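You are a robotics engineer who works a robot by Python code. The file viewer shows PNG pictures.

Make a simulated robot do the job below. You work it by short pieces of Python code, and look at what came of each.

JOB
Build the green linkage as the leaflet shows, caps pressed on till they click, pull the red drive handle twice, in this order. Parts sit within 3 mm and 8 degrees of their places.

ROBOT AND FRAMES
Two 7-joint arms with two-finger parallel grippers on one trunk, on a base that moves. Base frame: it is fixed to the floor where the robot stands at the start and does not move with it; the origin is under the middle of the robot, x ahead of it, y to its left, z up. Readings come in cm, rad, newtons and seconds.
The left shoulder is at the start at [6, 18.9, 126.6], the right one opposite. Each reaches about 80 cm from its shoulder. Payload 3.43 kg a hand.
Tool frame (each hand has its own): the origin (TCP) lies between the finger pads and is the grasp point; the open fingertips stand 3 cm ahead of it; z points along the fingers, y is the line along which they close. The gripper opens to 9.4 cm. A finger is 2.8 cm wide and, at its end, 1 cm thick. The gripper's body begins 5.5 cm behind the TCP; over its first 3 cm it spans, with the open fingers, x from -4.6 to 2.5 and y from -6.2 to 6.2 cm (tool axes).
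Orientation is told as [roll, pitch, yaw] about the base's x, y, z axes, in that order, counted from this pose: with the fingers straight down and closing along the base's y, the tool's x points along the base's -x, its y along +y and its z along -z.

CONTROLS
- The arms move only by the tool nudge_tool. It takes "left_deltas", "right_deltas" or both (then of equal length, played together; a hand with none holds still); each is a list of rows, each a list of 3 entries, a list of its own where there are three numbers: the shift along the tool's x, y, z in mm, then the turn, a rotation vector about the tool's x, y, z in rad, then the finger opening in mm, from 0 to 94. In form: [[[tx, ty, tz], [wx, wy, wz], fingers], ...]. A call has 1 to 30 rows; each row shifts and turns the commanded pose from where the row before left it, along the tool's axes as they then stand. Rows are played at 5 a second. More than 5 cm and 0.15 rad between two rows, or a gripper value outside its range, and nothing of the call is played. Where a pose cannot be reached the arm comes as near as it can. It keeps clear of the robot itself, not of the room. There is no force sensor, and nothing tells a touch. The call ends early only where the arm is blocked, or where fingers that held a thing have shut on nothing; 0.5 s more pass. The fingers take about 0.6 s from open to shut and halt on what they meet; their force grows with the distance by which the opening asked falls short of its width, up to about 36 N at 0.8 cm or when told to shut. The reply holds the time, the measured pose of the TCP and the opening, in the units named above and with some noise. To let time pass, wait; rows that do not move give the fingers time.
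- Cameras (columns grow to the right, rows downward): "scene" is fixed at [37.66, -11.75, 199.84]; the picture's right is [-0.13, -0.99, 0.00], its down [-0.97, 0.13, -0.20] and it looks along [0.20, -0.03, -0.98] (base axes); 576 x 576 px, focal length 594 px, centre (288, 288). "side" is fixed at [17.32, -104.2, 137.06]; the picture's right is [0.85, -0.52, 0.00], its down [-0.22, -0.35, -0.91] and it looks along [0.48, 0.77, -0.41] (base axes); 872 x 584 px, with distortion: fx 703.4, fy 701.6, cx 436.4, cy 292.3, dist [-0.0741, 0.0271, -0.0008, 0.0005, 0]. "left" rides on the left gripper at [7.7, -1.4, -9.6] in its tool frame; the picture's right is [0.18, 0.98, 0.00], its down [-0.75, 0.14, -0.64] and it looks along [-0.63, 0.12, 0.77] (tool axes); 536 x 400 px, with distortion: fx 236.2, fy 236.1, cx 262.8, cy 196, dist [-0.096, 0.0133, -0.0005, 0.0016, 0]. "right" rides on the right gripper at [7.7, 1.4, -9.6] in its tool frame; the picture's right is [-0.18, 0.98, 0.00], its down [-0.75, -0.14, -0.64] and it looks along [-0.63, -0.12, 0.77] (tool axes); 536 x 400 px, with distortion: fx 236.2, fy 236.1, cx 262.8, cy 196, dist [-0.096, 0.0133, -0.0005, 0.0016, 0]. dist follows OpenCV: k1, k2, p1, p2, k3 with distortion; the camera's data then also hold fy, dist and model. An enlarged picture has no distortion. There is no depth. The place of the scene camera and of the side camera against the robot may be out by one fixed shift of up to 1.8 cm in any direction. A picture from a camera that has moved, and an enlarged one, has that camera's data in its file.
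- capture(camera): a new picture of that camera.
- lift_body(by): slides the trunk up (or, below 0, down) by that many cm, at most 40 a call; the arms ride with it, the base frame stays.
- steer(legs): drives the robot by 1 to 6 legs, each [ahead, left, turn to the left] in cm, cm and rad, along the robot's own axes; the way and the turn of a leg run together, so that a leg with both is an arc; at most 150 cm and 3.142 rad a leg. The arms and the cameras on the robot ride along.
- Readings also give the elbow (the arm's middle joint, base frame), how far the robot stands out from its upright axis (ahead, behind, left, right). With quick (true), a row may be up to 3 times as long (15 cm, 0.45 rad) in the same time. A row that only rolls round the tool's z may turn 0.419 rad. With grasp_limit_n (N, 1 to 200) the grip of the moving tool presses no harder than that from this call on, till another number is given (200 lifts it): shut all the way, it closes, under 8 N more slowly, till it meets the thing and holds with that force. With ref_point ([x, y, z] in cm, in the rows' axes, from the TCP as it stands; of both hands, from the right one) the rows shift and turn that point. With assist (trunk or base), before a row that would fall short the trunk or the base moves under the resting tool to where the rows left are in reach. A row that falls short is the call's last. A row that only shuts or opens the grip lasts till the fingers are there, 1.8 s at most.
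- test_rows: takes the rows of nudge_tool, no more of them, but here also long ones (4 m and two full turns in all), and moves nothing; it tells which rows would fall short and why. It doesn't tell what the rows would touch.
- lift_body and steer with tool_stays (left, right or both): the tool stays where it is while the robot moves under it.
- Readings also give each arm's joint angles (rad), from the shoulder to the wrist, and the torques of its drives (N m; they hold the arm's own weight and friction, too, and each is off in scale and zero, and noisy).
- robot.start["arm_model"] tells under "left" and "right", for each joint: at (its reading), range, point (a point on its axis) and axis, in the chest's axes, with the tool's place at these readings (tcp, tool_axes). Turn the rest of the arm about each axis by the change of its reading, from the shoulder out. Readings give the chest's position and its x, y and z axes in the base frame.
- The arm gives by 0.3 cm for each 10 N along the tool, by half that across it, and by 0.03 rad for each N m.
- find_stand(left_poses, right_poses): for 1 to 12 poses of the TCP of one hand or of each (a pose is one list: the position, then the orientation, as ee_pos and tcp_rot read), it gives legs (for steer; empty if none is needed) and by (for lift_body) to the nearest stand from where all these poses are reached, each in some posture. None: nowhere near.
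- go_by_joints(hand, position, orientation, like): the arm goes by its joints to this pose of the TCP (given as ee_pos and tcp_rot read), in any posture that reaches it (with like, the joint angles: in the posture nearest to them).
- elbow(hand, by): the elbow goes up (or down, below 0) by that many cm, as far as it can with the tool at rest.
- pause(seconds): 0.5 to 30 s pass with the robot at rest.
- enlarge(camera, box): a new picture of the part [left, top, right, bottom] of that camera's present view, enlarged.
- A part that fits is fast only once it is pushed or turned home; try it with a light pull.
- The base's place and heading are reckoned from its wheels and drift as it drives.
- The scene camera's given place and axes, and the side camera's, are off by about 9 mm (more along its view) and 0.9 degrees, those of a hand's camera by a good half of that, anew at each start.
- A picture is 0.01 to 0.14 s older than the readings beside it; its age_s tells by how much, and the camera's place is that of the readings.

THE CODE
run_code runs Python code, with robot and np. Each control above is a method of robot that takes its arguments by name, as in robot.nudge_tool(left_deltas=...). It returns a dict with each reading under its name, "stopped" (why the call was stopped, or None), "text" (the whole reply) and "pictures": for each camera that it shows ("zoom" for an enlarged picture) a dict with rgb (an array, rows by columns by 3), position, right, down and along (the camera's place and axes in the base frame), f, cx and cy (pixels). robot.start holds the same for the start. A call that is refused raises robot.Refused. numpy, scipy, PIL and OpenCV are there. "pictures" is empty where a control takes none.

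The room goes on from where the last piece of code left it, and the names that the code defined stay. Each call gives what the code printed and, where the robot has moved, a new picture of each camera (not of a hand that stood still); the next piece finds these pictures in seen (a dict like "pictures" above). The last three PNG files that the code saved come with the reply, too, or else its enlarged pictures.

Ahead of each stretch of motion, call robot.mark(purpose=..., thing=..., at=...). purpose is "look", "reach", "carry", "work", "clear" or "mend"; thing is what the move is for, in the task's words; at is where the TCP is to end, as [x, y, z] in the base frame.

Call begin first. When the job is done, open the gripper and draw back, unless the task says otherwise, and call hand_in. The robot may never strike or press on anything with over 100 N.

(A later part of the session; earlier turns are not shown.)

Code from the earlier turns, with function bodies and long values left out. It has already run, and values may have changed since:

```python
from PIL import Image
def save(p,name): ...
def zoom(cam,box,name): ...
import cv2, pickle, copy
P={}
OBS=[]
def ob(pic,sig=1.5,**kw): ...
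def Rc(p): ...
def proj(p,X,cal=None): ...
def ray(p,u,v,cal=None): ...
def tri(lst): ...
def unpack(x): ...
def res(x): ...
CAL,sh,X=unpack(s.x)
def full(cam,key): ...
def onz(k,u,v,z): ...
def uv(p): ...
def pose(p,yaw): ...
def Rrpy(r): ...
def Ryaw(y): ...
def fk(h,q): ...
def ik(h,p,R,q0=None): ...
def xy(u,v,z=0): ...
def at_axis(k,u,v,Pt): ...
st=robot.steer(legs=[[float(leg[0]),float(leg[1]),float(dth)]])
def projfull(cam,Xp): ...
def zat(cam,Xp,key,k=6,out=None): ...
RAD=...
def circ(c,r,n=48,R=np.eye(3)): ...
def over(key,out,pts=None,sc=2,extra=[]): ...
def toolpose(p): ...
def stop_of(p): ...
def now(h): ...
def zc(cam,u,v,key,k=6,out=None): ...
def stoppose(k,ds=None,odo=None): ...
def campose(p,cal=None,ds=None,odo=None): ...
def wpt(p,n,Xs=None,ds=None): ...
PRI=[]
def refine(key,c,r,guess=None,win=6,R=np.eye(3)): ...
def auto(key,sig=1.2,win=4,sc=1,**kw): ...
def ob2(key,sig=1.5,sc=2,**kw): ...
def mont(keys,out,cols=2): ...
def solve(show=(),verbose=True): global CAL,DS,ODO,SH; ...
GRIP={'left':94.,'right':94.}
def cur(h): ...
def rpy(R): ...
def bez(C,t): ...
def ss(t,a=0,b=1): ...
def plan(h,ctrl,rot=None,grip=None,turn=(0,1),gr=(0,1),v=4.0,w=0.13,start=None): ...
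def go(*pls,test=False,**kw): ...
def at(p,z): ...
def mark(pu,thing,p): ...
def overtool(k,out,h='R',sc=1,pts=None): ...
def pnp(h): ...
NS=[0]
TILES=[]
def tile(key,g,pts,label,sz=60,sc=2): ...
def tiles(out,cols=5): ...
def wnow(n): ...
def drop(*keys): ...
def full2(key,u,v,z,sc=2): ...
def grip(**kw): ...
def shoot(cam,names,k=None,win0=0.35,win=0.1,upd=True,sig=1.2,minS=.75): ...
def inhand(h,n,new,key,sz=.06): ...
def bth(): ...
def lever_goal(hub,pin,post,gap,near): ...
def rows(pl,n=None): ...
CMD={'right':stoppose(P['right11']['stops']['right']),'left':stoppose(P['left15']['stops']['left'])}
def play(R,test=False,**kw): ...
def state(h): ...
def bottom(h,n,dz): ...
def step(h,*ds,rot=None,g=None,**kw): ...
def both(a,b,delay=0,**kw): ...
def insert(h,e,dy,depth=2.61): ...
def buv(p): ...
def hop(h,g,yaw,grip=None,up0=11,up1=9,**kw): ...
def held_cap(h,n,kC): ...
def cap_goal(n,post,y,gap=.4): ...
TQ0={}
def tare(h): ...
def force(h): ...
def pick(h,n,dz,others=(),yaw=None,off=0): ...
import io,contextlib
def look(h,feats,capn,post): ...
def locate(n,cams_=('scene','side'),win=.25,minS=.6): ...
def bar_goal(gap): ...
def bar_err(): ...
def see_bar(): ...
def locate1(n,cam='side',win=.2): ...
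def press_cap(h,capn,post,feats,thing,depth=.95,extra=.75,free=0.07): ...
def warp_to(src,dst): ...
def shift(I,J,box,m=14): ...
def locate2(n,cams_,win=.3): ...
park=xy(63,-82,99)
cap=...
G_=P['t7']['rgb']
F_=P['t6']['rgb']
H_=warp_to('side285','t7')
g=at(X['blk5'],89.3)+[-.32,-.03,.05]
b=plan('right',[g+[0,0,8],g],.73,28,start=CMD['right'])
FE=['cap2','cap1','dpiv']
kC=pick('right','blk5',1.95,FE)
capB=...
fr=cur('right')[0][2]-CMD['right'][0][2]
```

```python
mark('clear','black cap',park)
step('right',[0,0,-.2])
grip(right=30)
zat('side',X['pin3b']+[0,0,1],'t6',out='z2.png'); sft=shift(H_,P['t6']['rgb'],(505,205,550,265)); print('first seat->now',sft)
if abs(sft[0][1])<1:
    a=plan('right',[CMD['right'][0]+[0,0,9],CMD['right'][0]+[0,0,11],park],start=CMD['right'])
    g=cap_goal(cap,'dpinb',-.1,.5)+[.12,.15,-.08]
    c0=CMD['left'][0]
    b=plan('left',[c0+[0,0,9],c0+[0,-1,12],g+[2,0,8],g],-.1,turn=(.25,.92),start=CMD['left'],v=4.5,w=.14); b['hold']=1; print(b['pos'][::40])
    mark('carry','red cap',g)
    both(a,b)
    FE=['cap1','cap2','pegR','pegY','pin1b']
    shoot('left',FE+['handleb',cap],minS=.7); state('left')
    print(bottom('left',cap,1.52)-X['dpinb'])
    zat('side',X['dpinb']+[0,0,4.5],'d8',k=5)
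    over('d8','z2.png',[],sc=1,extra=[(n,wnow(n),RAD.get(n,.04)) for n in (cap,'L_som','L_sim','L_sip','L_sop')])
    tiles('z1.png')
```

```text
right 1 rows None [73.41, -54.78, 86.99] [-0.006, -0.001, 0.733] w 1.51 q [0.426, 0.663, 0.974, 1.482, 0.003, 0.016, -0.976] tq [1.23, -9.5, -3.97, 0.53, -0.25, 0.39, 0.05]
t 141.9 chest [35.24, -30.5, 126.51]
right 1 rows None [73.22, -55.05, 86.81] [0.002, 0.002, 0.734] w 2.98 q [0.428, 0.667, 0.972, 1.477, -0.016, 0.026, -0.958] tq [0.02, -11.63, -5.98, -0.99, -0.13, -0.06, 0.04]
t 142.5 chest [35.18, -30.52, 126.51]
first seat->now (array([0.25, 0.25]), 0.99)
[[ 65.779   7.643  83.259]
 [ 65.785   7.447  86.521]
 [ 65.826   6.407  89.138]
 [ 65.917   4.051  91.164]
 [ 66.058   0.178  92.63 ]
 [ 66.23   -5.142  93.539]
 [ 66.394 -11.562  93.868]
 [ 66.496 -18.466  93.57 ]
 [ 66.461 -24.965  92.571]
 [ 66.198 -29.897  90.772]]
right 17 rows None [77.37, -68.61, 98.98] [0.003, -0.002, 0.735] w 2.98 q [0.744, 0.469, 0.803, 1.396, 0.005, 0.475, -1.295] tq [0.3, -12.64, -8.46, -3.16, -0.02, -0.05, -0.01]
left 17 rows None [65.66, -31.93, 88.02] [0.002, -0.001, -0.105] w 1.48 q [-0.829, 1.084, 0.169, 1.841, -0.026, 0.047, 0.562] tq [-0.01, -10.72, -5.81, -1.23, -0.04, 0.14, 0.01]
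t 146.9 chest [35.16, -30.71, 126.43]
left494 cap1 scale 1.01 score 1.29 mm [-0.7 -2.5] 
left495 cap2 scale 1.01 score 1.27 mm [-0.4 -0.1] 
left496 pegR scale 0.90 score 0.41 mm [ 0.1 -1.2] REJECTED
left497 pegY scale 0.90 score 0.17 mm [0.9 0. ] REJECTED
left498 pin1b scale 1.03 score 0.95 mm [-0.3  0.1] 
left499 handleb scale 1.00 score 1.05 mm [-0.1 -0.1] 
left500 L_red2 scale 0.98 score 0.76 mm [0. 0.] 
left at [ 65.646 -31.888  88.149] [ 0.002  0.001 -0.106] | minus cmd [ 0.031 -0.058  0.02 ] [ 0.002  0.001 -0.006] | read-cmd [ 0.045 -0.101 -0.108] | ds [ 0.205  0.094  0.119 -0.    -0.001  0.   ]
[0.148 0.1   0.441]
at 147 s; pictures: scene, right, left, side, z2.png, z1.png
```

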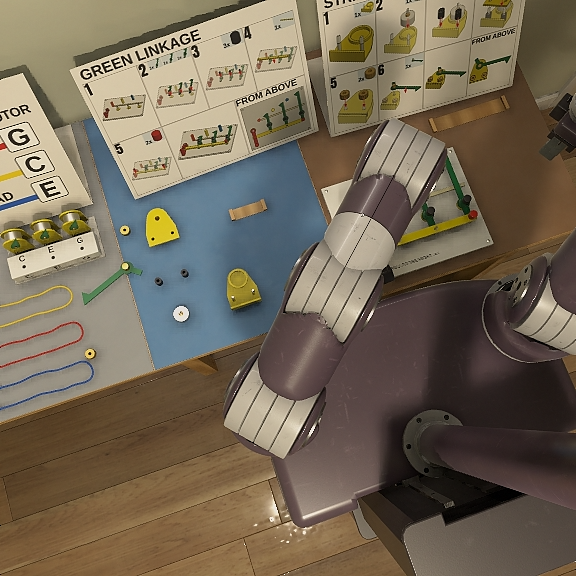

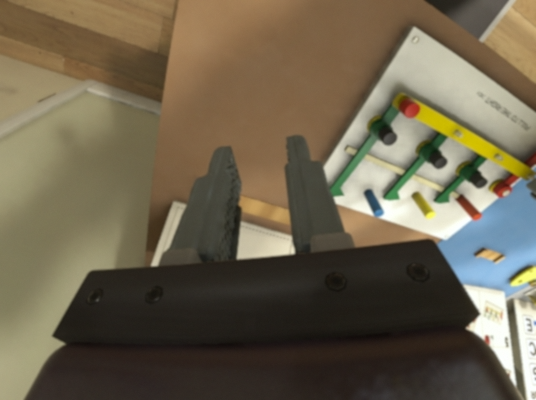

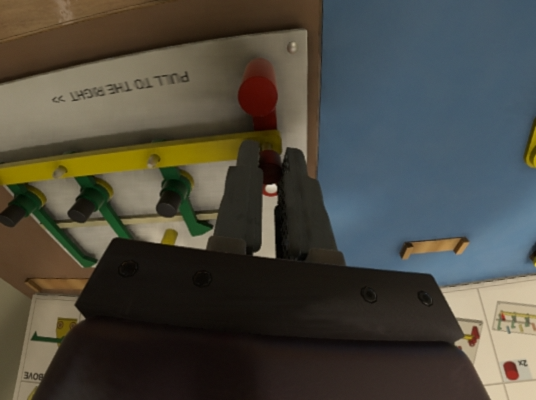

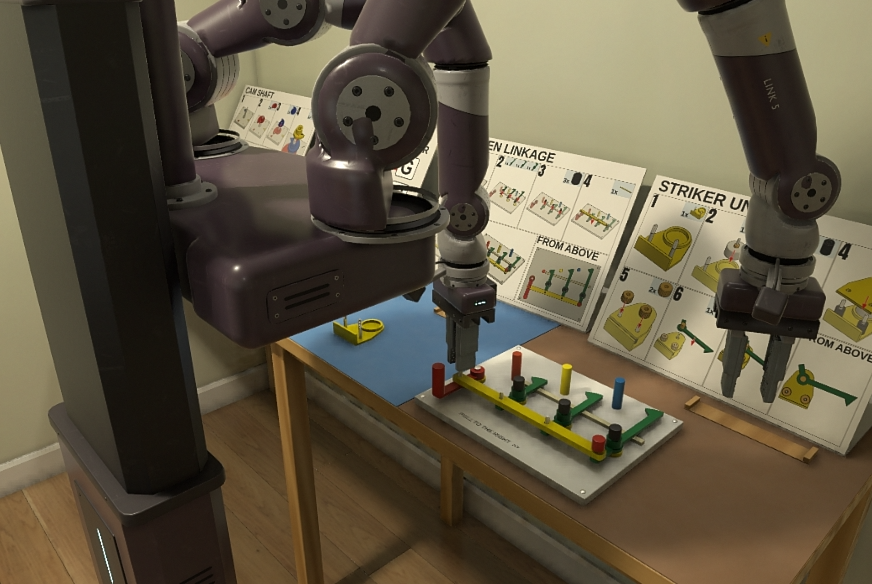

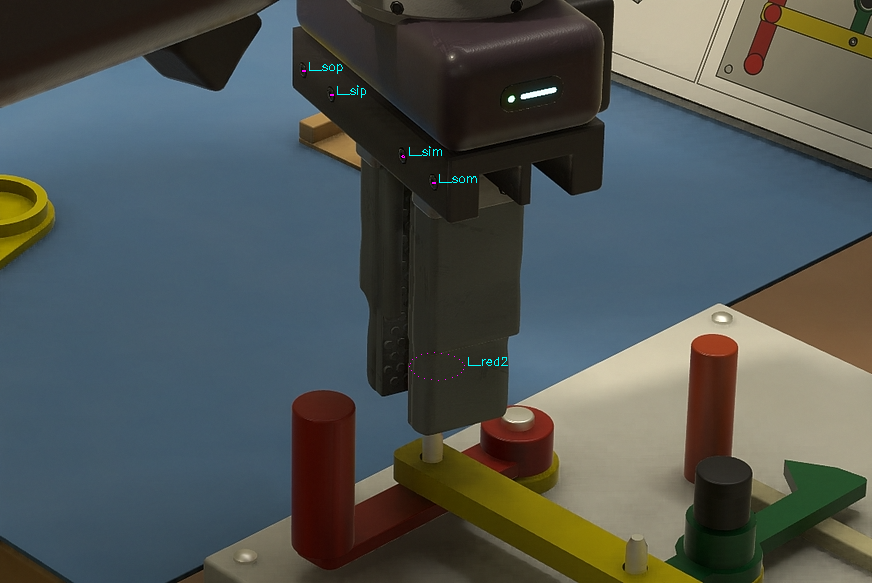

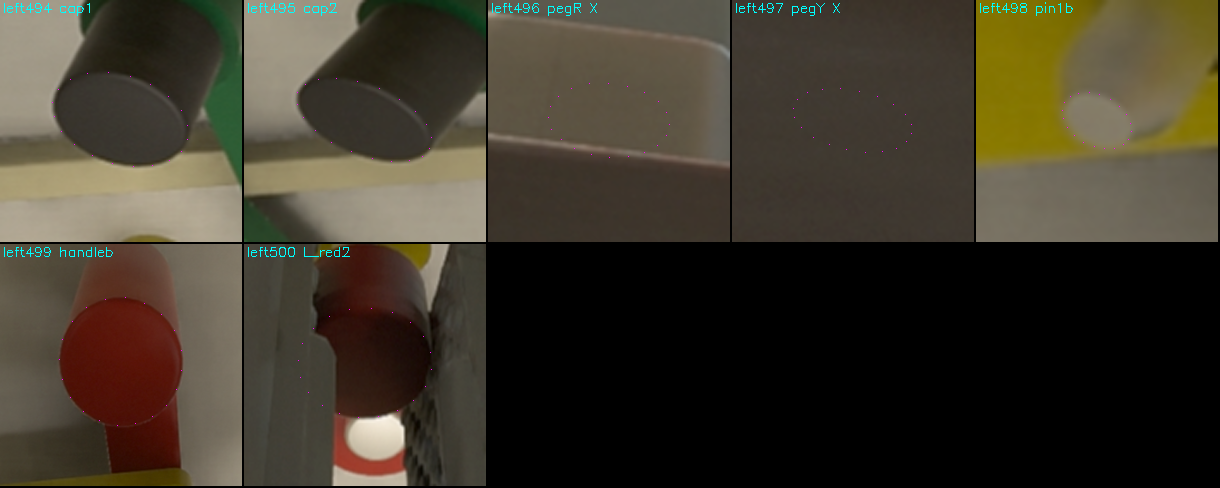

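```python
shoot('left',['scrFL','cap3'],win0=.1,minS=.7); ob('d8',L_sop=(303,70),L_sip=(331,94),L_sim=(402,156),L_som=(433,183)); pnp('left'); TILES.clear()
print(bottom('left',cap,1.52)-X['dpinb'])
FE=['cap1','cap2','scrFL','cap3']
fr=cur('left')[0][2]-CMD['left'][0][2]
print(press_cap('left',cap,'dpinb',FE,'red cap',depth=.88,extra=.75,free=fr+.11))
TILES.clear(); zat('left',X['dpinb'],'t6',k=3,out='z2.png')
```

```text
left501 scrFL scale 0.98 score 0.64 mm [-0.3  0.5] REJECTED
left502 cap3 scale 1.00 score 0.94 mm [ 0.5 -0.2] 
[0.146 0.101 0.443]
left 6 rows None [65.29, -32.05, 86.81] [0.002, -0.003, -0.105] w 1.48 q [-0.834, 1.119, 0.182, 1.81, -0.047, 0.028, 0.592] tq [-0.26, -10.19, -4.84, -0.19, -0.05, 0.42, 0.04]
t 148.3 chest [35.2, -30.73, 126.43]
  feats ['cap1', 'cap2'] deflection [-0.016 -0.031 -0.003] rpy [ 0.002 -0.001 -0.105] cap bottom - pin top [-0.01  -0.032 -0.883]
left506 L_red2 scale 1.01 score 0.57 mm [-0.2  0.2] 
force on hand (chest axes) N [ 1.7 -0.6  0.1]
left 4 rows None [65.52, -31.88, 86.73] [0.002, -0.003, -0.103] w 1.48 q [-0.833, 1.121, 0.185, 1.798, -0.07, 0.037, 0.613] tq [-1.76, -5.3, -2.14, -0.13, 0.02, -0.17, 0.03]
t 149.2 chest [35.18, -30.7, 126.4]
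  feats ['cap1', 'cap2'] deflection [ 0.087 -0.003  0.706] rpy [ 0.003 -0.001 -0.104] cap bottom - pin top [ 0.093  0.002 -0.924]
left510 L_red2 scale 1.02 score 0.57 mm [-0.2  0.2] 
force on hand (chest axes) N [ 3.8  3.8 16.9]
left 3 rows None [65.46, -31.92, 86.99] [0.002, -0.003, -0.105] w 1.48 q [-0.836, 1.11, 0.187, 1.812, -0.066, 0.03, 0.611] tq [-0.58, -9.99, -4.9, -0.29, 0.12, 0.79, -0.04]
t 150.3 chest [35.18, -30.67, 126.43]
  feats ['cap1', 'cap2'] deflection [-0.05  -0.038  0.1  ] rpy [ 0.003 -0.002 -0.106] cap bottom - pin top [-0.042 -0.034 -0.684]
left514 L_red2 scale 0.98 score 0.58 mm [ 0.  -0.2] 
force on hand (chest axes) N [ 2.9 -0.8 -1.3]
False
at 150 s; pictures: scene, left, side, z2.png
```

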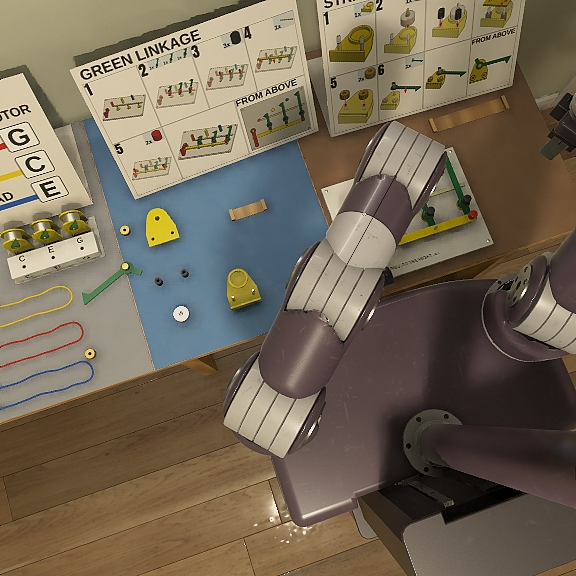

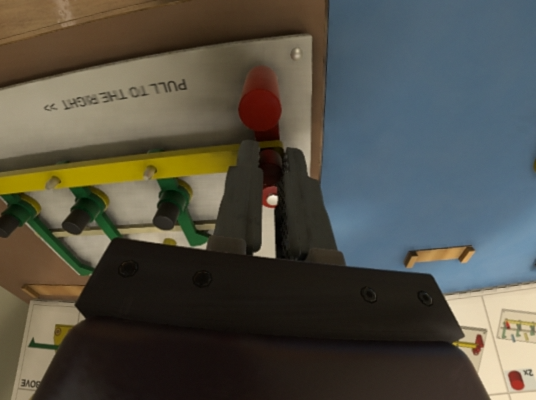

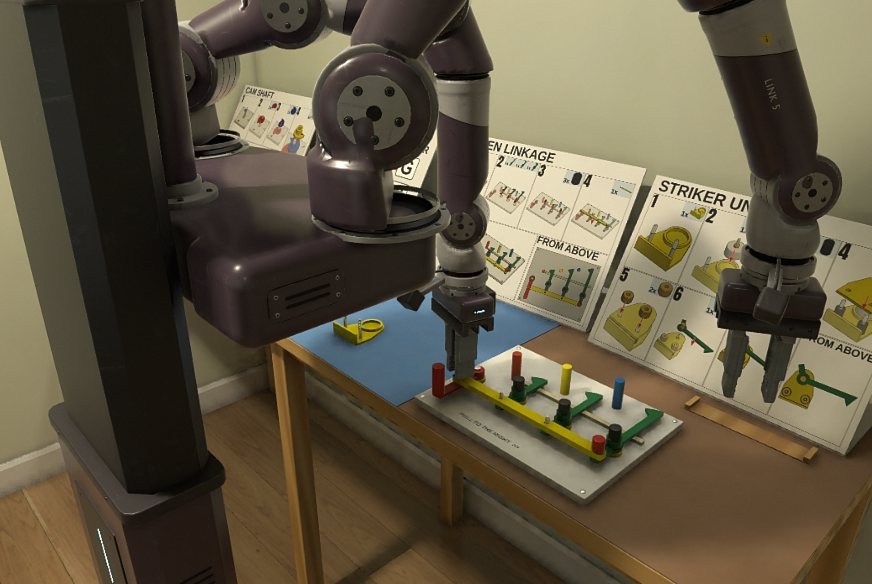

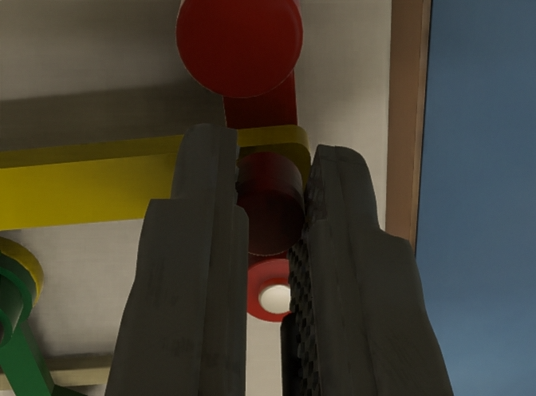

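```python
mark('mend','red cap',cur('left')[0]+[0,0,1.1])
step('left',[0,0,.3],[0,0,.5],[0,0,.3])
FE=['cap1','cap2','scrFL','handleb','pin1b']
def track(h,ref,names,sz=13,m=16):
    NS[0]+=1; key='trk%d'%NS[0]; zat('side',np.mean([wnow(n) for n in names],0)-[0,0,3],key,k=5)
    I=warp_to(ref,key); J=P[key]['rgb']; a,b=P[ref],P[key]; s=b['f']/a['f']
    up=lambda x:cv2.resize(x,None,fx=4,fy=4,interpolation=cv2.INTER_CUBIC)
    for n in names:
        o=[o for o in OBS if o[0]==ref and o[1]==n][0]; q=np.array([s*(o[2]-a['cx'])+b['cx'],s*(o[3]-a['cy'])+b['cy']]); pr=proj(b,wnow(n))[0]
        T=cv2.getRectSubPix(I,(2*sz+1,2*sz+1),tuple(map(float,q))); S=cv2.getRectSubPix(J,(2*(sz+m)+1,)*2,tuple(map(float,pr)))
        _,v,_,loc=cv2.minMaxLoc(cv2.matchTemplate(up(S),up(T),cv2.TM_CCOEFF_NORMED)); g=pr+np.array(loc)/4-m
        if v>.7: OBS.append((key,n,g[0],g[1],.8))
        print(' ',n,round(v,2),(g-pr).round(1),end='')
    print(); pnp(h)
LS=['L_sop','L_sip','L_sim','L_som']
shoot('left',FE+[cap],minS=.55); track('left','d8',LS); state('left'); print(bottom('left',cap,1.52)-X['dpinb'])
locate1('handleb')
tiles('z1.png')
```

```text
left 3 rows None [65.39, -31.89, 87.94] [0.002, 0.001, -0.105] w 1.48 q [-0.836, 1.08, 0.182, 1.836, -0.035, 0.045, 0.579] tq [-0.45, -10.98, -5.93, -0.88, 0.12, 0.12, 0.03]
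t 151.3 chest [35.17, -30.66, 126.43]
left515 cap1 scale 1.01 score 1.31 mm [-0.2 -1.1] 
left516 cap2 scale 1.03 score 1.26 mm [-0.3 -0.1] 
left517 scrFL scale 0.98 score 0.66 mm [-0.4  0.1] 
left518 handleb scale 1.01 score 1.04 mm [ 0.  -0.4] 
left519 pin1b scale 1.03 score 0.94 mm [-0.3  0.2] 
left520 L_red2 scale 0.98 score 0.63 mm [ 0.  -0.1] 
  L_sop 0.99 [-0.8  1.5]  L_sip 0.83 [-0.8  1.2]  L_sim 0.85 [-1.2  1.5]  L_som 0.79 [-1.   2.2]
left at [ 65.39  -31.992  88.061] [ 0.005 -0.    -0.104] | minus cmd [-0.079 -0.061  0.06 ] [ 0.005 -0.001 -0.004] | read-cmd [-0.079  0.04  -0.061] | ds [ 0.111  0.039  0.033 -0.    -0.001 -0.001]
[-0.102  0.005  0.353]
side522 handleb scale 1.00 score 1.14 mm [0.1 0.1] 
handleb [-8.003  7.957  2.417]
at 151 s; pictures: scene, left, side, z1.png
```

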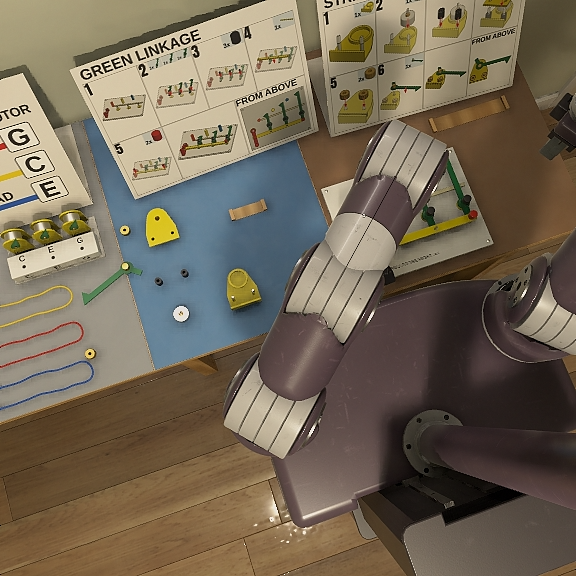

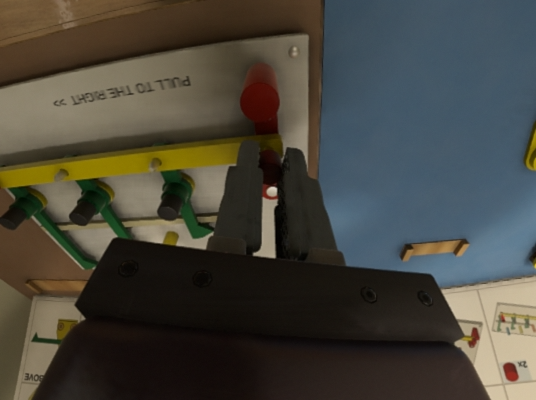

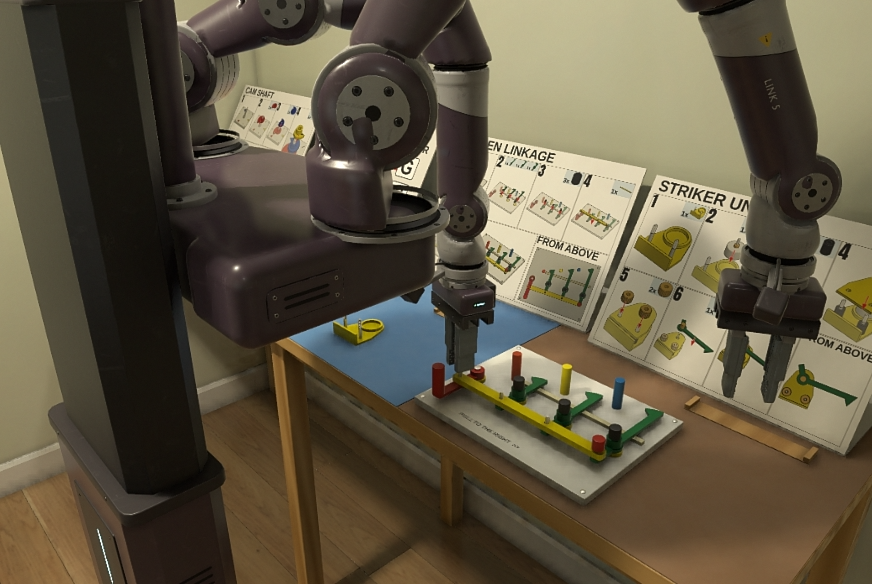

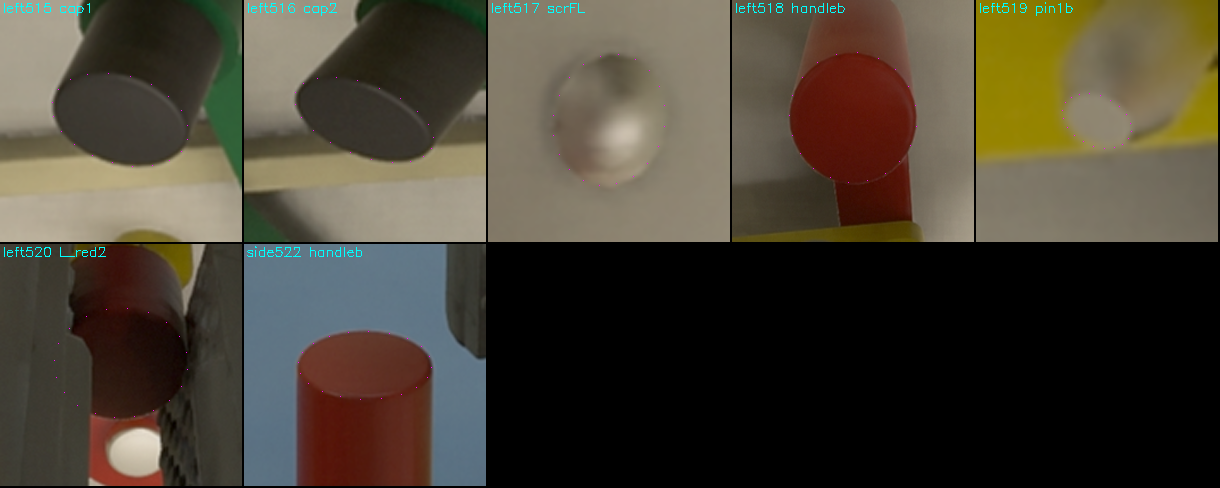

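```python
def look(h,feats,capn,post):
    n0=len(OBS)
    with contextlib.redirect_stdout(io.StringIO()):
        got=shoot(h,feats,minS=.55)
        if h=='left': track('left','d8',LS)
    TILES.clear(); df=cur(h)[0]-CMD[h][0]-TQ0[h+'o']; e=bottom(h,capn,1.52)-X[post]
    print('  feats',got,'deflection',df,'rpy',rpy(cur(h)[1]),'cap bottom - pin top',e)
    shoot(h,[capn],minS=.4); del OBS[n0:]; return df,e,force(h)
fr=cur('left')[0][2]-CMD['left'][0][2]
print(press_cap('left',cap,'dpinb',FE,'red cap',depth=.88,extra=.85,free=fr+.12))
TILES.clear(); zat('left',X['dpinb'],'t6',k=3,out='z2.png')
```

```text
left 6 rows None [65.49, -31.89, 86.95] [0.002, -0.001, -0.105] w 1.48 q [-0.833, 1.117, 0.187, 1.805, -0.035, 0.033, 0.576] tq [-0.22, -10.77, -5.59, -1.0, -0.05, -0.01, 0.01]
t 152.8 chest [35.16, -30.67, 126.43]
  feats ['cap1', 'cap2', 'scrFL', 'handleb', 'pin1b'] deflection [-0.002  0.056  0.051] rpy [ 0.003  0.002 -0.105] cap bottom - pin top [-0.009  0.051 -0.829]
left529 L_red2 scale 1.01 score 0.56 mm [-0.2  0.2] 
force on hand (chest axes) N [-0.9 -0.2  1.7]
left 4 rows None [65.47, -31.99, 86.72] [0.002, -0.003, -0.105] w 1.48 q [-0.831, 1.121, 0.187, 1.794, -0.049, 0.038, 0.588] tq [-0.74, -4.49, -1.98, -0.96, 0.08, -0.4, -0.01]
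t 153.7 chest [35.2, -30.67, 126.51]
  feats ['cap1', 'cap2', 'scrFL', 'handleb', 'pin1b'] deflection [0.084 0.02  0.805] rpy [ 0.003 -0.001 -0.106] cap bottom - pin top [ 0.085  0.013 -0.925]
left536 L_red2 scale 0.98 score 0.58 mm [ 0.  -0.2] 
force on hand (chest axes) N [-0.9  2.1 22. ]
left 3 rows None [65.45, -32.01, 86.9] [0.002, -0.003, -0.105] w 1.48 q [-0.836, 1.107, 0.194, 1.806, -0.056, 0.031, 0.6] tq [-0.29, -9.85, -5.3, -0.55, 0.1, 0.66, -0.05]
t 154.7 chest [35.18, -30.67, 126.38]
  feats ['cap1', 'cap2', 'scrFL', 'handleb', 'pin1b'] deflection [-0.059 -0.014  0.121] rpy [ 0.003 -0.002 -0.105] cap bottom - pin top [-0.054 -0.022 -0.674]
left543 L_red2 scale 0.98 score 0.58 mm [ 0.  -0.2] 
force on hand (chest axes) N [ 0.5 -1.7  0.4]
False
at 155 s; pictures: scene, left, side, z2.png
```

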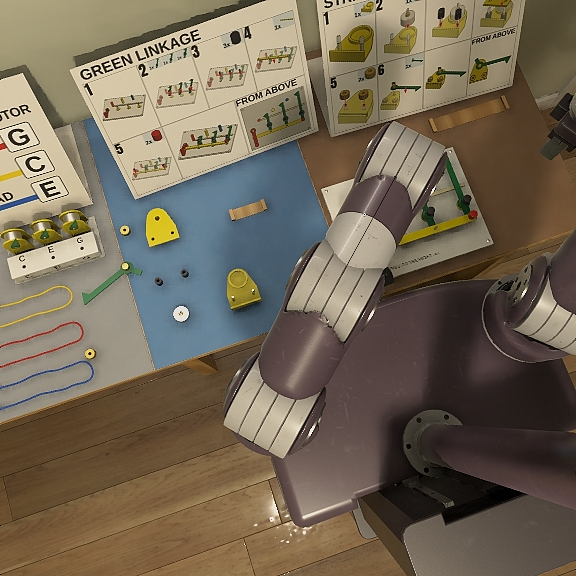

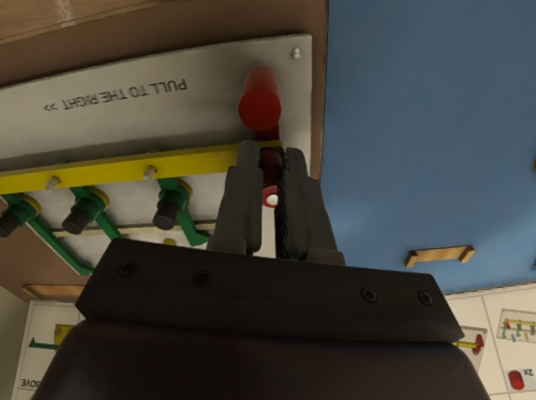

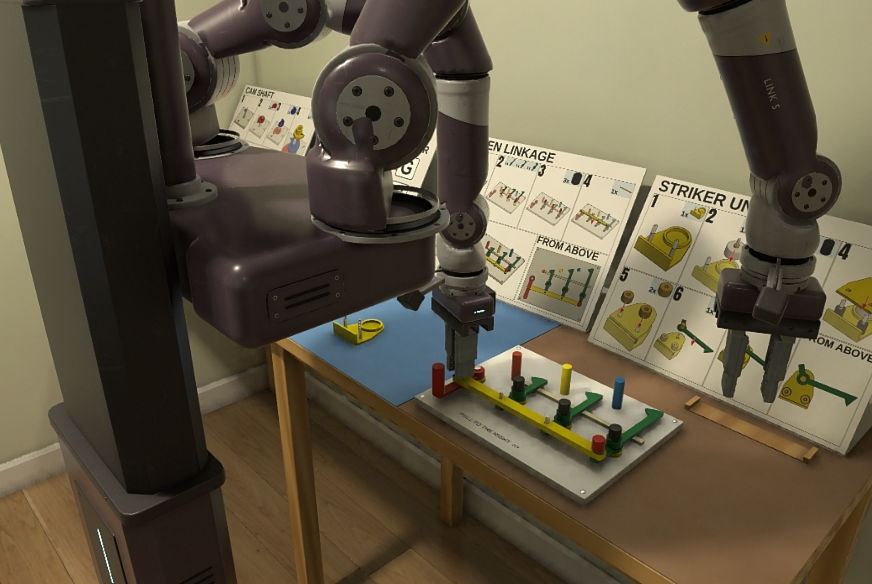

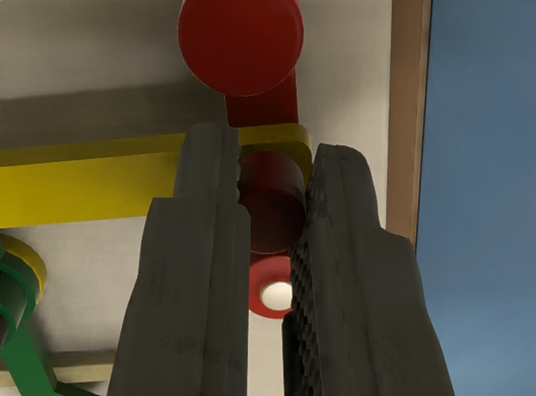

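```python
zat('side',X['pin3b']+[0,0,1],'t7'); G_=P['t7']['rgb']; p=P['t7']
A=warp_to('side344','t7')
g,_,_,_=refine('side344',X['pin3b'],.165,None,3); a=P['side344']; s_=p['f']/a['f']; pinA=np.array([s_*(g[0]-a['cx'])+p['cx'],s_*(g[1]-a['cy'])+p['cy']])
ts=shift(A,G_,(374,432,452,460)); print('tail',ts, shift(A,G_,(372,405,400,450)))
capG=refine('t7',X['rcap3'],.775,None,6); print(pinA,capG)
dpx=capG[0]-pinA-ts[0]; upv=(proj(p,X['pin3b']+[0,0,1])-proj(p,X['pin3b']))[0]; print('cap top over pin top',dpx,dpx@upv/(upv@upv))
print('on table: red, black',X['red1'][2],X['red2'][2],X['blk1'][2],X['blk3'][2])
n0=len(OBS); shoot('right',['cap2','cap1','pegB','pegY','cap3']); L=locate2('rcap3',['side','right','scene']); print(buv(tri(L))); TILES.clear()
zat('right',X['rcap3']-[0,0,1],'t8',k=6); zat('right',X['dpinb'],'t9',k=6); mont(['t8','t9'],'z1.png')
Image.fromarray((255*(cv2.resize(np.hstack([I[200:470,340:600] for I in (A,G_)]),None,fx=2.5,fy=2.5,interpolation=cv2.INTER_CUBIC)/255.)**.7).astype(np.uint8)).save('z2.png')
```

```text
tail (array([-2.75, -1.  ]), 0.96) (array([-4.25, -2.75]), 0.99)
[427.8   329.589] (array([428.966, 300.5  ]), 1, np.float64(1.30904674104658), array([0.25, 0.  ]))
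cap top over pin top [  3.916 -28.09 ] 0.710666269772891
on table: red, black 81.50444729667176 81.49789124729136 81.50412576799869 81.50117148853951
right544 cap2 scale 1.01 score 1.33 mm [-0.2  0.1] 
right545 cap1 scale 1.00 score 1.36 mm [0.  0.1] 
right546 pegB scale 0.95 score 1.29 mm [-0.1  0. ] 
right547 pegY scale 0.91 score 1.24 mm [0.1 0. ] 
right548 cap3 scale 1.00 score 1.31 mm [0. 0.] 
side549 rcap3 scale 1.00 score 1.31 mm [ 0.1 -0.1] 
right550 rcap3 scale 1.00 score 1.06 mm [0. 0.] 
scene551 rcap3 scale 1.00 score 1.27 mm [ 0.1 -0.1] 
[ -3.487 -15.908   0.592]
at 155 s; pictures: z1.png, z2.png
```

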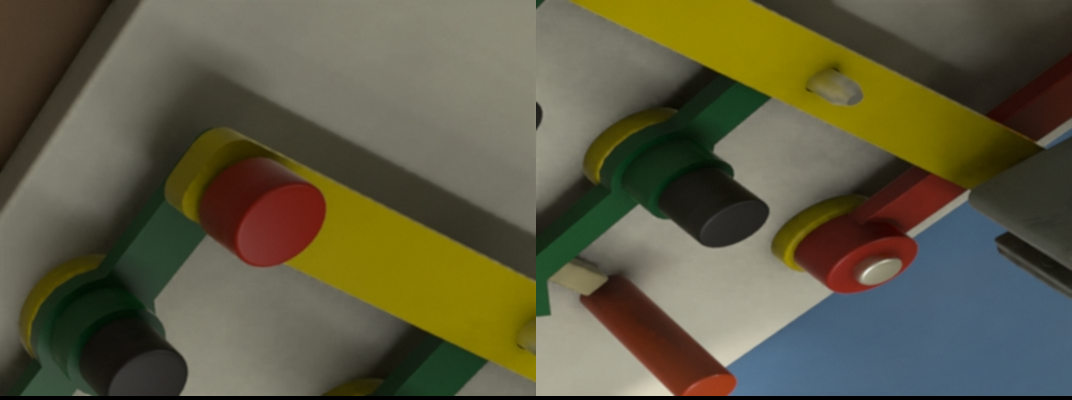

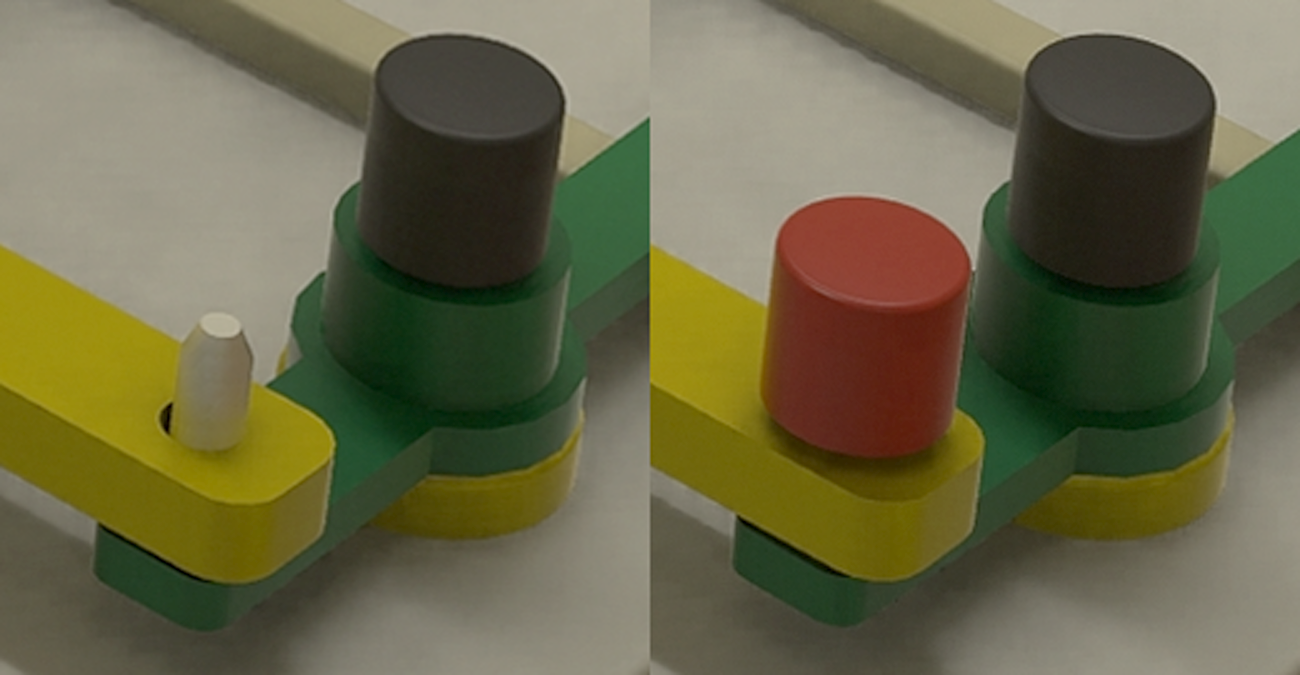

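```python
mark('mend','red cap',cur('left')[0]+[0,0,1.05])
X['dpinc']=X['dpinb']+[.088,.008,0]
step('left',[0.04,0,.3],[0.05,0,.45],[0,0,.3])
shoot('left',FE+[cap],minS=.55); track('left','d8',LS); state('left'); TILES.clear()
def press_only(h,capn,post,feats,thing,depth=.88,extra=.7):
    e=bottom(h,capn,1.52)-X[post]; print('start',e); tare(h)
    mark('work',thing,cur(h)[0]-e-[0,0,.92])
    step(h,[-e[0],-e[1],-e[2]*.15],[0,0,-e[2]*.45],[0,0,-e[2]*.4-.1],[0,0,-.28],[0,0,-.3],[0,0,-(depth-.68)],[0,0,-extra*.36],[0,0,-extra*.36],[0,0,-extra*.28],[0,0,0])
    return look(h,feats,capn,post)
df,e1,F=press_only('left',cap,'dpinc',FE,'red cap',extra=.8)
up=df[2]-.12
step('left',[0,0,up*.45],[0,0,up*.35],[0,0,up*.2])
df,e2,F=look('left',FE,cap,'dpinc'); tiles('z1.png')
```

```text
left 3 rows None [65.42, -31.95, 88.12] [0.002, -0.001, -0.105] w 1.48 q [-0.833, 1.079, 0.187, 1.827, -0.033, 0.047, 0.574] tq [-0.19, -10.24, -5.93, -1.25, -0.02, 0.16, 0.02]
t 155.6 chest [35.18, -30.68, 126.38]
left552 cap1 scale 1.01 score 1.32 mm [ 0.2 -1.8] 
left553 cap2 scale 1.01 score 1.25 mm [-0.2 -0.1] 
left554 scrFL scale 0.98 score 0.65 mm [-0.6  0.4] 
left555 handleb scale 1.00 score 1.02 mm [ 0.  -0.4] 
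left556 pin1b scale 1.02 score 0.95 mm [-0.2  0.1] 
left557 L_red2 scale 0.98 score 0.65 mm [0.1 0. ] 
  L_sop 0.99 [0.2 1.8]  L_sip 0.87 [0.  1.5]  L_sim 0.91 [-0.5  2. ]  L_som 0.88 [-0.2  2.8]
left at [ 65.55  -31.982  88.023] [ 0.003 -0.    -0.105] | minus cmd [-0.112 -0.047  0.12 ] [ 0.003 -0.001 -0.005] | read-cmd [-0.241 -0.015  0.217] | ds [ 0.116  0.021  0.112  0.    -0.001 -0.   ]
start [-0.031  0.     0.315]
left 10 rows None [65.5, -31.94, 86.68] [0.002, -0.001, -0.105] w 1.48 q [-0.831, 1.121, 0.19, 1.789, -0.031, 0.044, 0.569] tq [-0.28, -5.77, -2.51, -1.24, 0.06, -0.78, 0.02]
t 157.7 chest [35.06, -30.65, 126.43]
  feats ['cap1', 'cap2', 'scrFL', 'handleb', 'pin1b'] deflection [ 0.013 -0.015  0.765] rpy [ 0.004 -0.001 -0.106] cap bottom - pin top [ 0.015 -0.012 -0.915]
left565 L_red2 scale 1.00 score 0.57 mm [-0.2 -0.2] 
force on hand (chest axes) N [-1.5  2.5 18.8]
left 3 rows None [65.5, -31.94, 86.68] [0.002, 0.001, -0.105] w 1.48 q [-0.831, 1.115, 0.192, 1.792, -0.024, 0.042, 0.564] tq [0.32, -10.16, -5.35, -1.11, 0.06, -0.35, -0.03]
t 158.4 chest [35.13, -30.75, 126.45]
  feats ['cap1', 'cap2', 'scrFL', 'handleb', 'pin1b'] deflection [ 0.024 -0.016  0.119] rpy [ 0.005  0.001 -0.106] cap bottom - pin top [ 0.021 -0.012 -0.916]
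left572 L_red2 scale 0.98 score 0.57 mm [ 0.  -0.2] 
force on hand (chest axes) N [-1.7  0.1  3.4]
at 158 s; pictures: scene, side, z1.png
```

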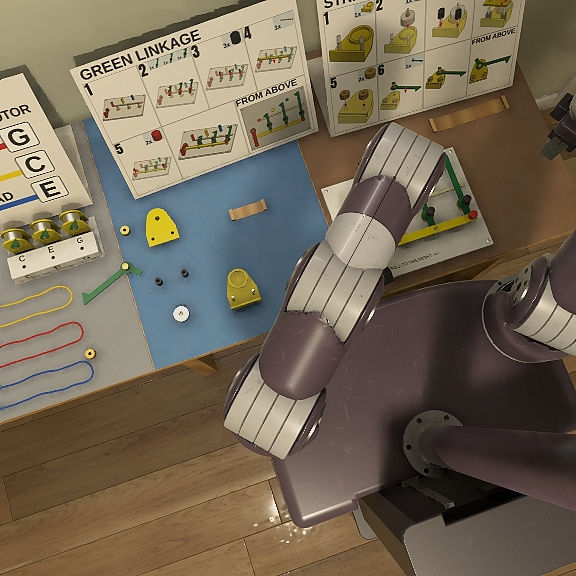

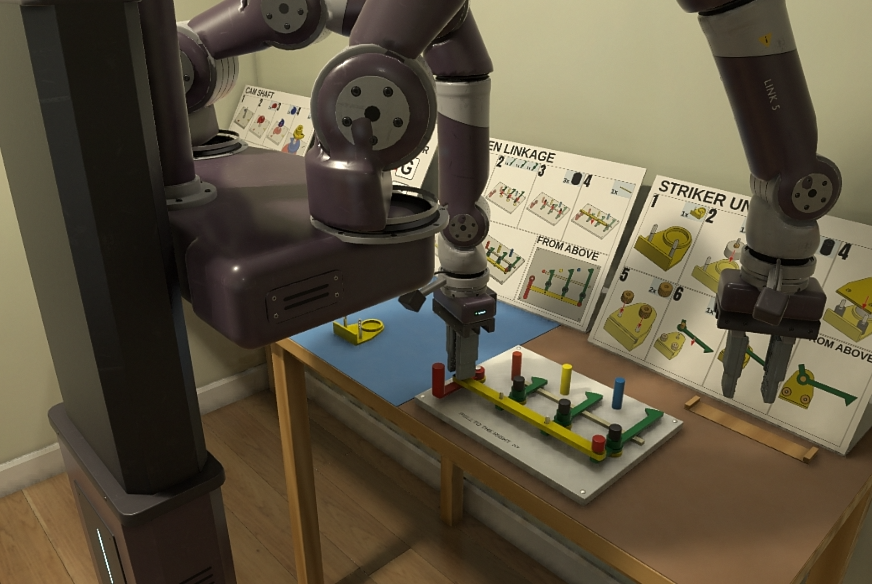

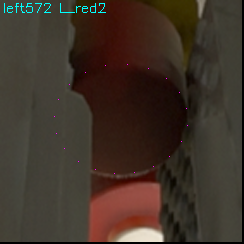

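```python
step('left',[0,0,.12],[0,0,.12])
df,e2,F=look('left',FE,cap,'dpinc'); tiles('z1.png')
```

```text
left 2 rows None [65.51, -31.94, 86.68] [0.003, 0.001, -0.105] w 1.48 q [-0.833, 1.114, 0.195, 1.792, -0.042, 0.042, 0.583] tq [-0.45, -12.4, -7.11, -1.63, 0.0, -0.27, 0.02]
t 159.0 chest [35.27, -30.64, 126.42]
  feats ['cap1', 'cap2', 'scrFL', 'handleb', 'pin1b'] deflection [ 0.031 -0.014 -0.134] rpy [ 0.004  0.003 -0.105] cap bottom - pin top [ 0.021 -0.012 -0.929]
left579 L_red2 scale 1.05 score 0.57 mm [-0.6  0.1] 
force on hand (chest axes) N [-0.1  1.5 -3.8]
at 159 s; pictures: scene, side, z1.png
```

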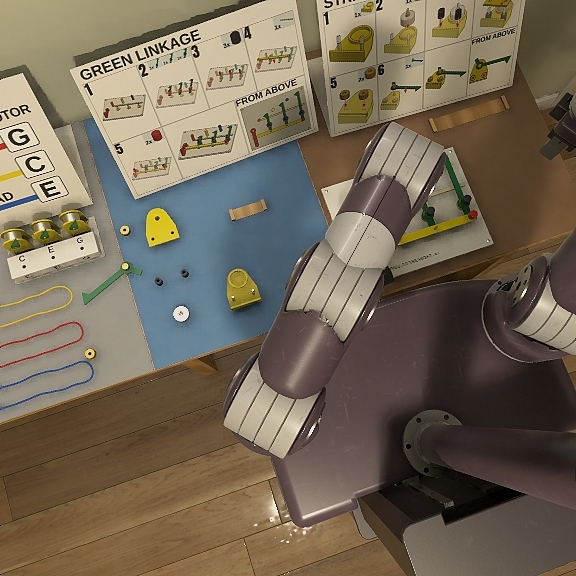

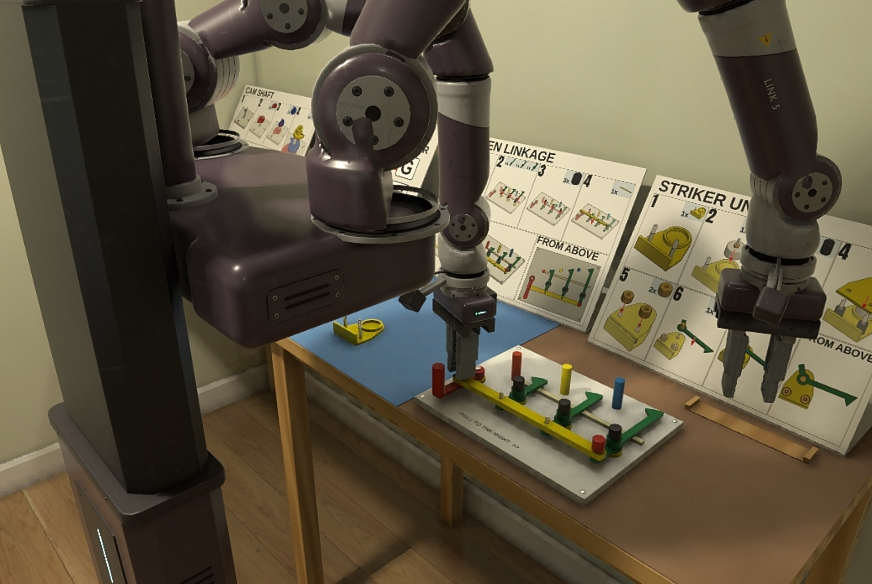

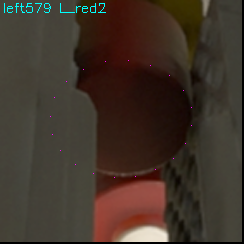

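```python
X['rcap0']=wnow(cap).copy(); RAD['rcap0']=.775
mark('clear','red cap',at(X['handleb'],91.5))
step('left',[0,0,-.19])
grip(left=30)
gl=at(X['handleb'],91.5); c0=CMD['left'][0]
a=plan('left',[c0+[0,0,5],c0+[0,0,6.5],gl+[0,0,1],gl],.19,turn=(.3,.95),start=CMD['left'],v=2.5)
g=at(X['rcap3'],89.3)+[-.33,-.05,.08]
b=plan('right',[g+[0,0,8],g],.73,start=CMD['right'])
r=both(a,b,test=True)
if 'every row' in r['text']:
    mark('mend','red cap',X['rcap3']+[0,0,1.9])
    both(a,b)
    L=locate2('rcap0',['side']); print('rcap0 top over pin',at_axis(*L[0],X['dpinb'])[0]-X['dpinb'][2],at_axis(*L[0],X['dpinb'])[1])
    shoot('right',['cap2','dpiv','pin2b','pin1b','rcap3']); state('right')
    shoot('left',['cap1','cap2','handleb','scrFL'],minS=.55); state('left'); L+=locate2('rcap0',['left']); print(buv(tri(L)))
tiles('z1.png')
```

```text
left 1 rows None [65.51, -31.94, 86.68] [0.003, 0.001, -0.105] w 1.48 q [-0.833, 1.115, 0.195, 1.789, -0.047, 0.044, 0.586] tq [-0.51, -10.15, -6.21, -1.99, -0.05, -0.45, 0.03]
t 159.4 chest [35.23, -30.61, 126.45]
left 1 rows None [65.62, -32.05, 86.61] [0.004, 0.003, -0.104] w 2.95 q [-0.834, 1.117, 0.194, 1.787, -0.038, 0.045, 0.581] tq [0.14, -10.79, -5.72, -0.83, 0.1, -0.03, -0.05]
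t 160.0 chest [35.25, -30.69, 126.44]
every row is in reach
left 8 rows None [60.87, -32.77, 91.48] [0.0, 0.0, 0.189] w 2.95 q [-0.937, 0.972, 0.145, 2.037, 0.068, -0.012, 0.871] tq [0.02, -10.06, -5.17, -1.1, -0.08, 0.14, 0.02]
right 8 rows None [69.91, -55.32, 89.31] [0.002, 0.002, 0.732] w 2.98 q [0.469, 0.384, 1.239, 1.466, -0.01, 0.054, -1.005] tq [0.33, -10.43, -6.23, -0.51, 0.01, -0.24, -0.09]
t 162.1 chest [35.21, -30.55, 126.24]
side580 rcap0 scale 1.00 score 1.22 mm [-0.2 -0.4] 
rcap0 top over pin 0.672278429576906 0.0787864852984969
right581 cap2 scale 0.89 score 0.65 mm [1.3 0.1] REJECTED
right582 dpiv scale 1.03 score 1.39 mm [0.9 0.6] 
right583 pin2b scale 1.07 score 1.54 mm [-0.1 -0.1] 
right584 pin1b scale 1.12 score 1.18 mm [0.3 0.1] 
right585 rcap3 scale 1.03 score 0.98 mm [-0.4 -0.3] 
right at [ 70.005 -55.341  89.366] [0.004 0.002 0.734] | minus cmd [ 0.371  0.136 -0.014] [0.002 0.004 0.004] | read-cmd [ 0.276  0.157 -0.07 ] | ds [ 0.05   0.054 -0.125 -0.001 -0.     0.   ]
left586 cap1 scale 1.00 score 1.12 mm [-0.4 -1.2] 
left587 cap2 scale 1.01 score 1.24 mm [-0.4 -0.2] 
left588 handleb scale 1.01 score 1.11 mm [-0.1 -0.2] 
left589 scrFL scale 1.00 score 0.94 mm [0.  0.2] 
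left at [ 61.048 -32.806  91.537] [0.001 0.002 0.189] | minus cmd [-0.081 -0.009  0.037] [ 0.001  0.002 -0.001] | read-cmd [-0.259  0.027 -0.02 ] | ds [0.113 0.065 0.036 0.    0.    0.001]
left590 rcap0 scale 1.01 score 1.09 mm [0.1 0.3] 
[-3.496  7.971  0.569]
at 162 s; pictures: scene, right, left, side, z1.png
```

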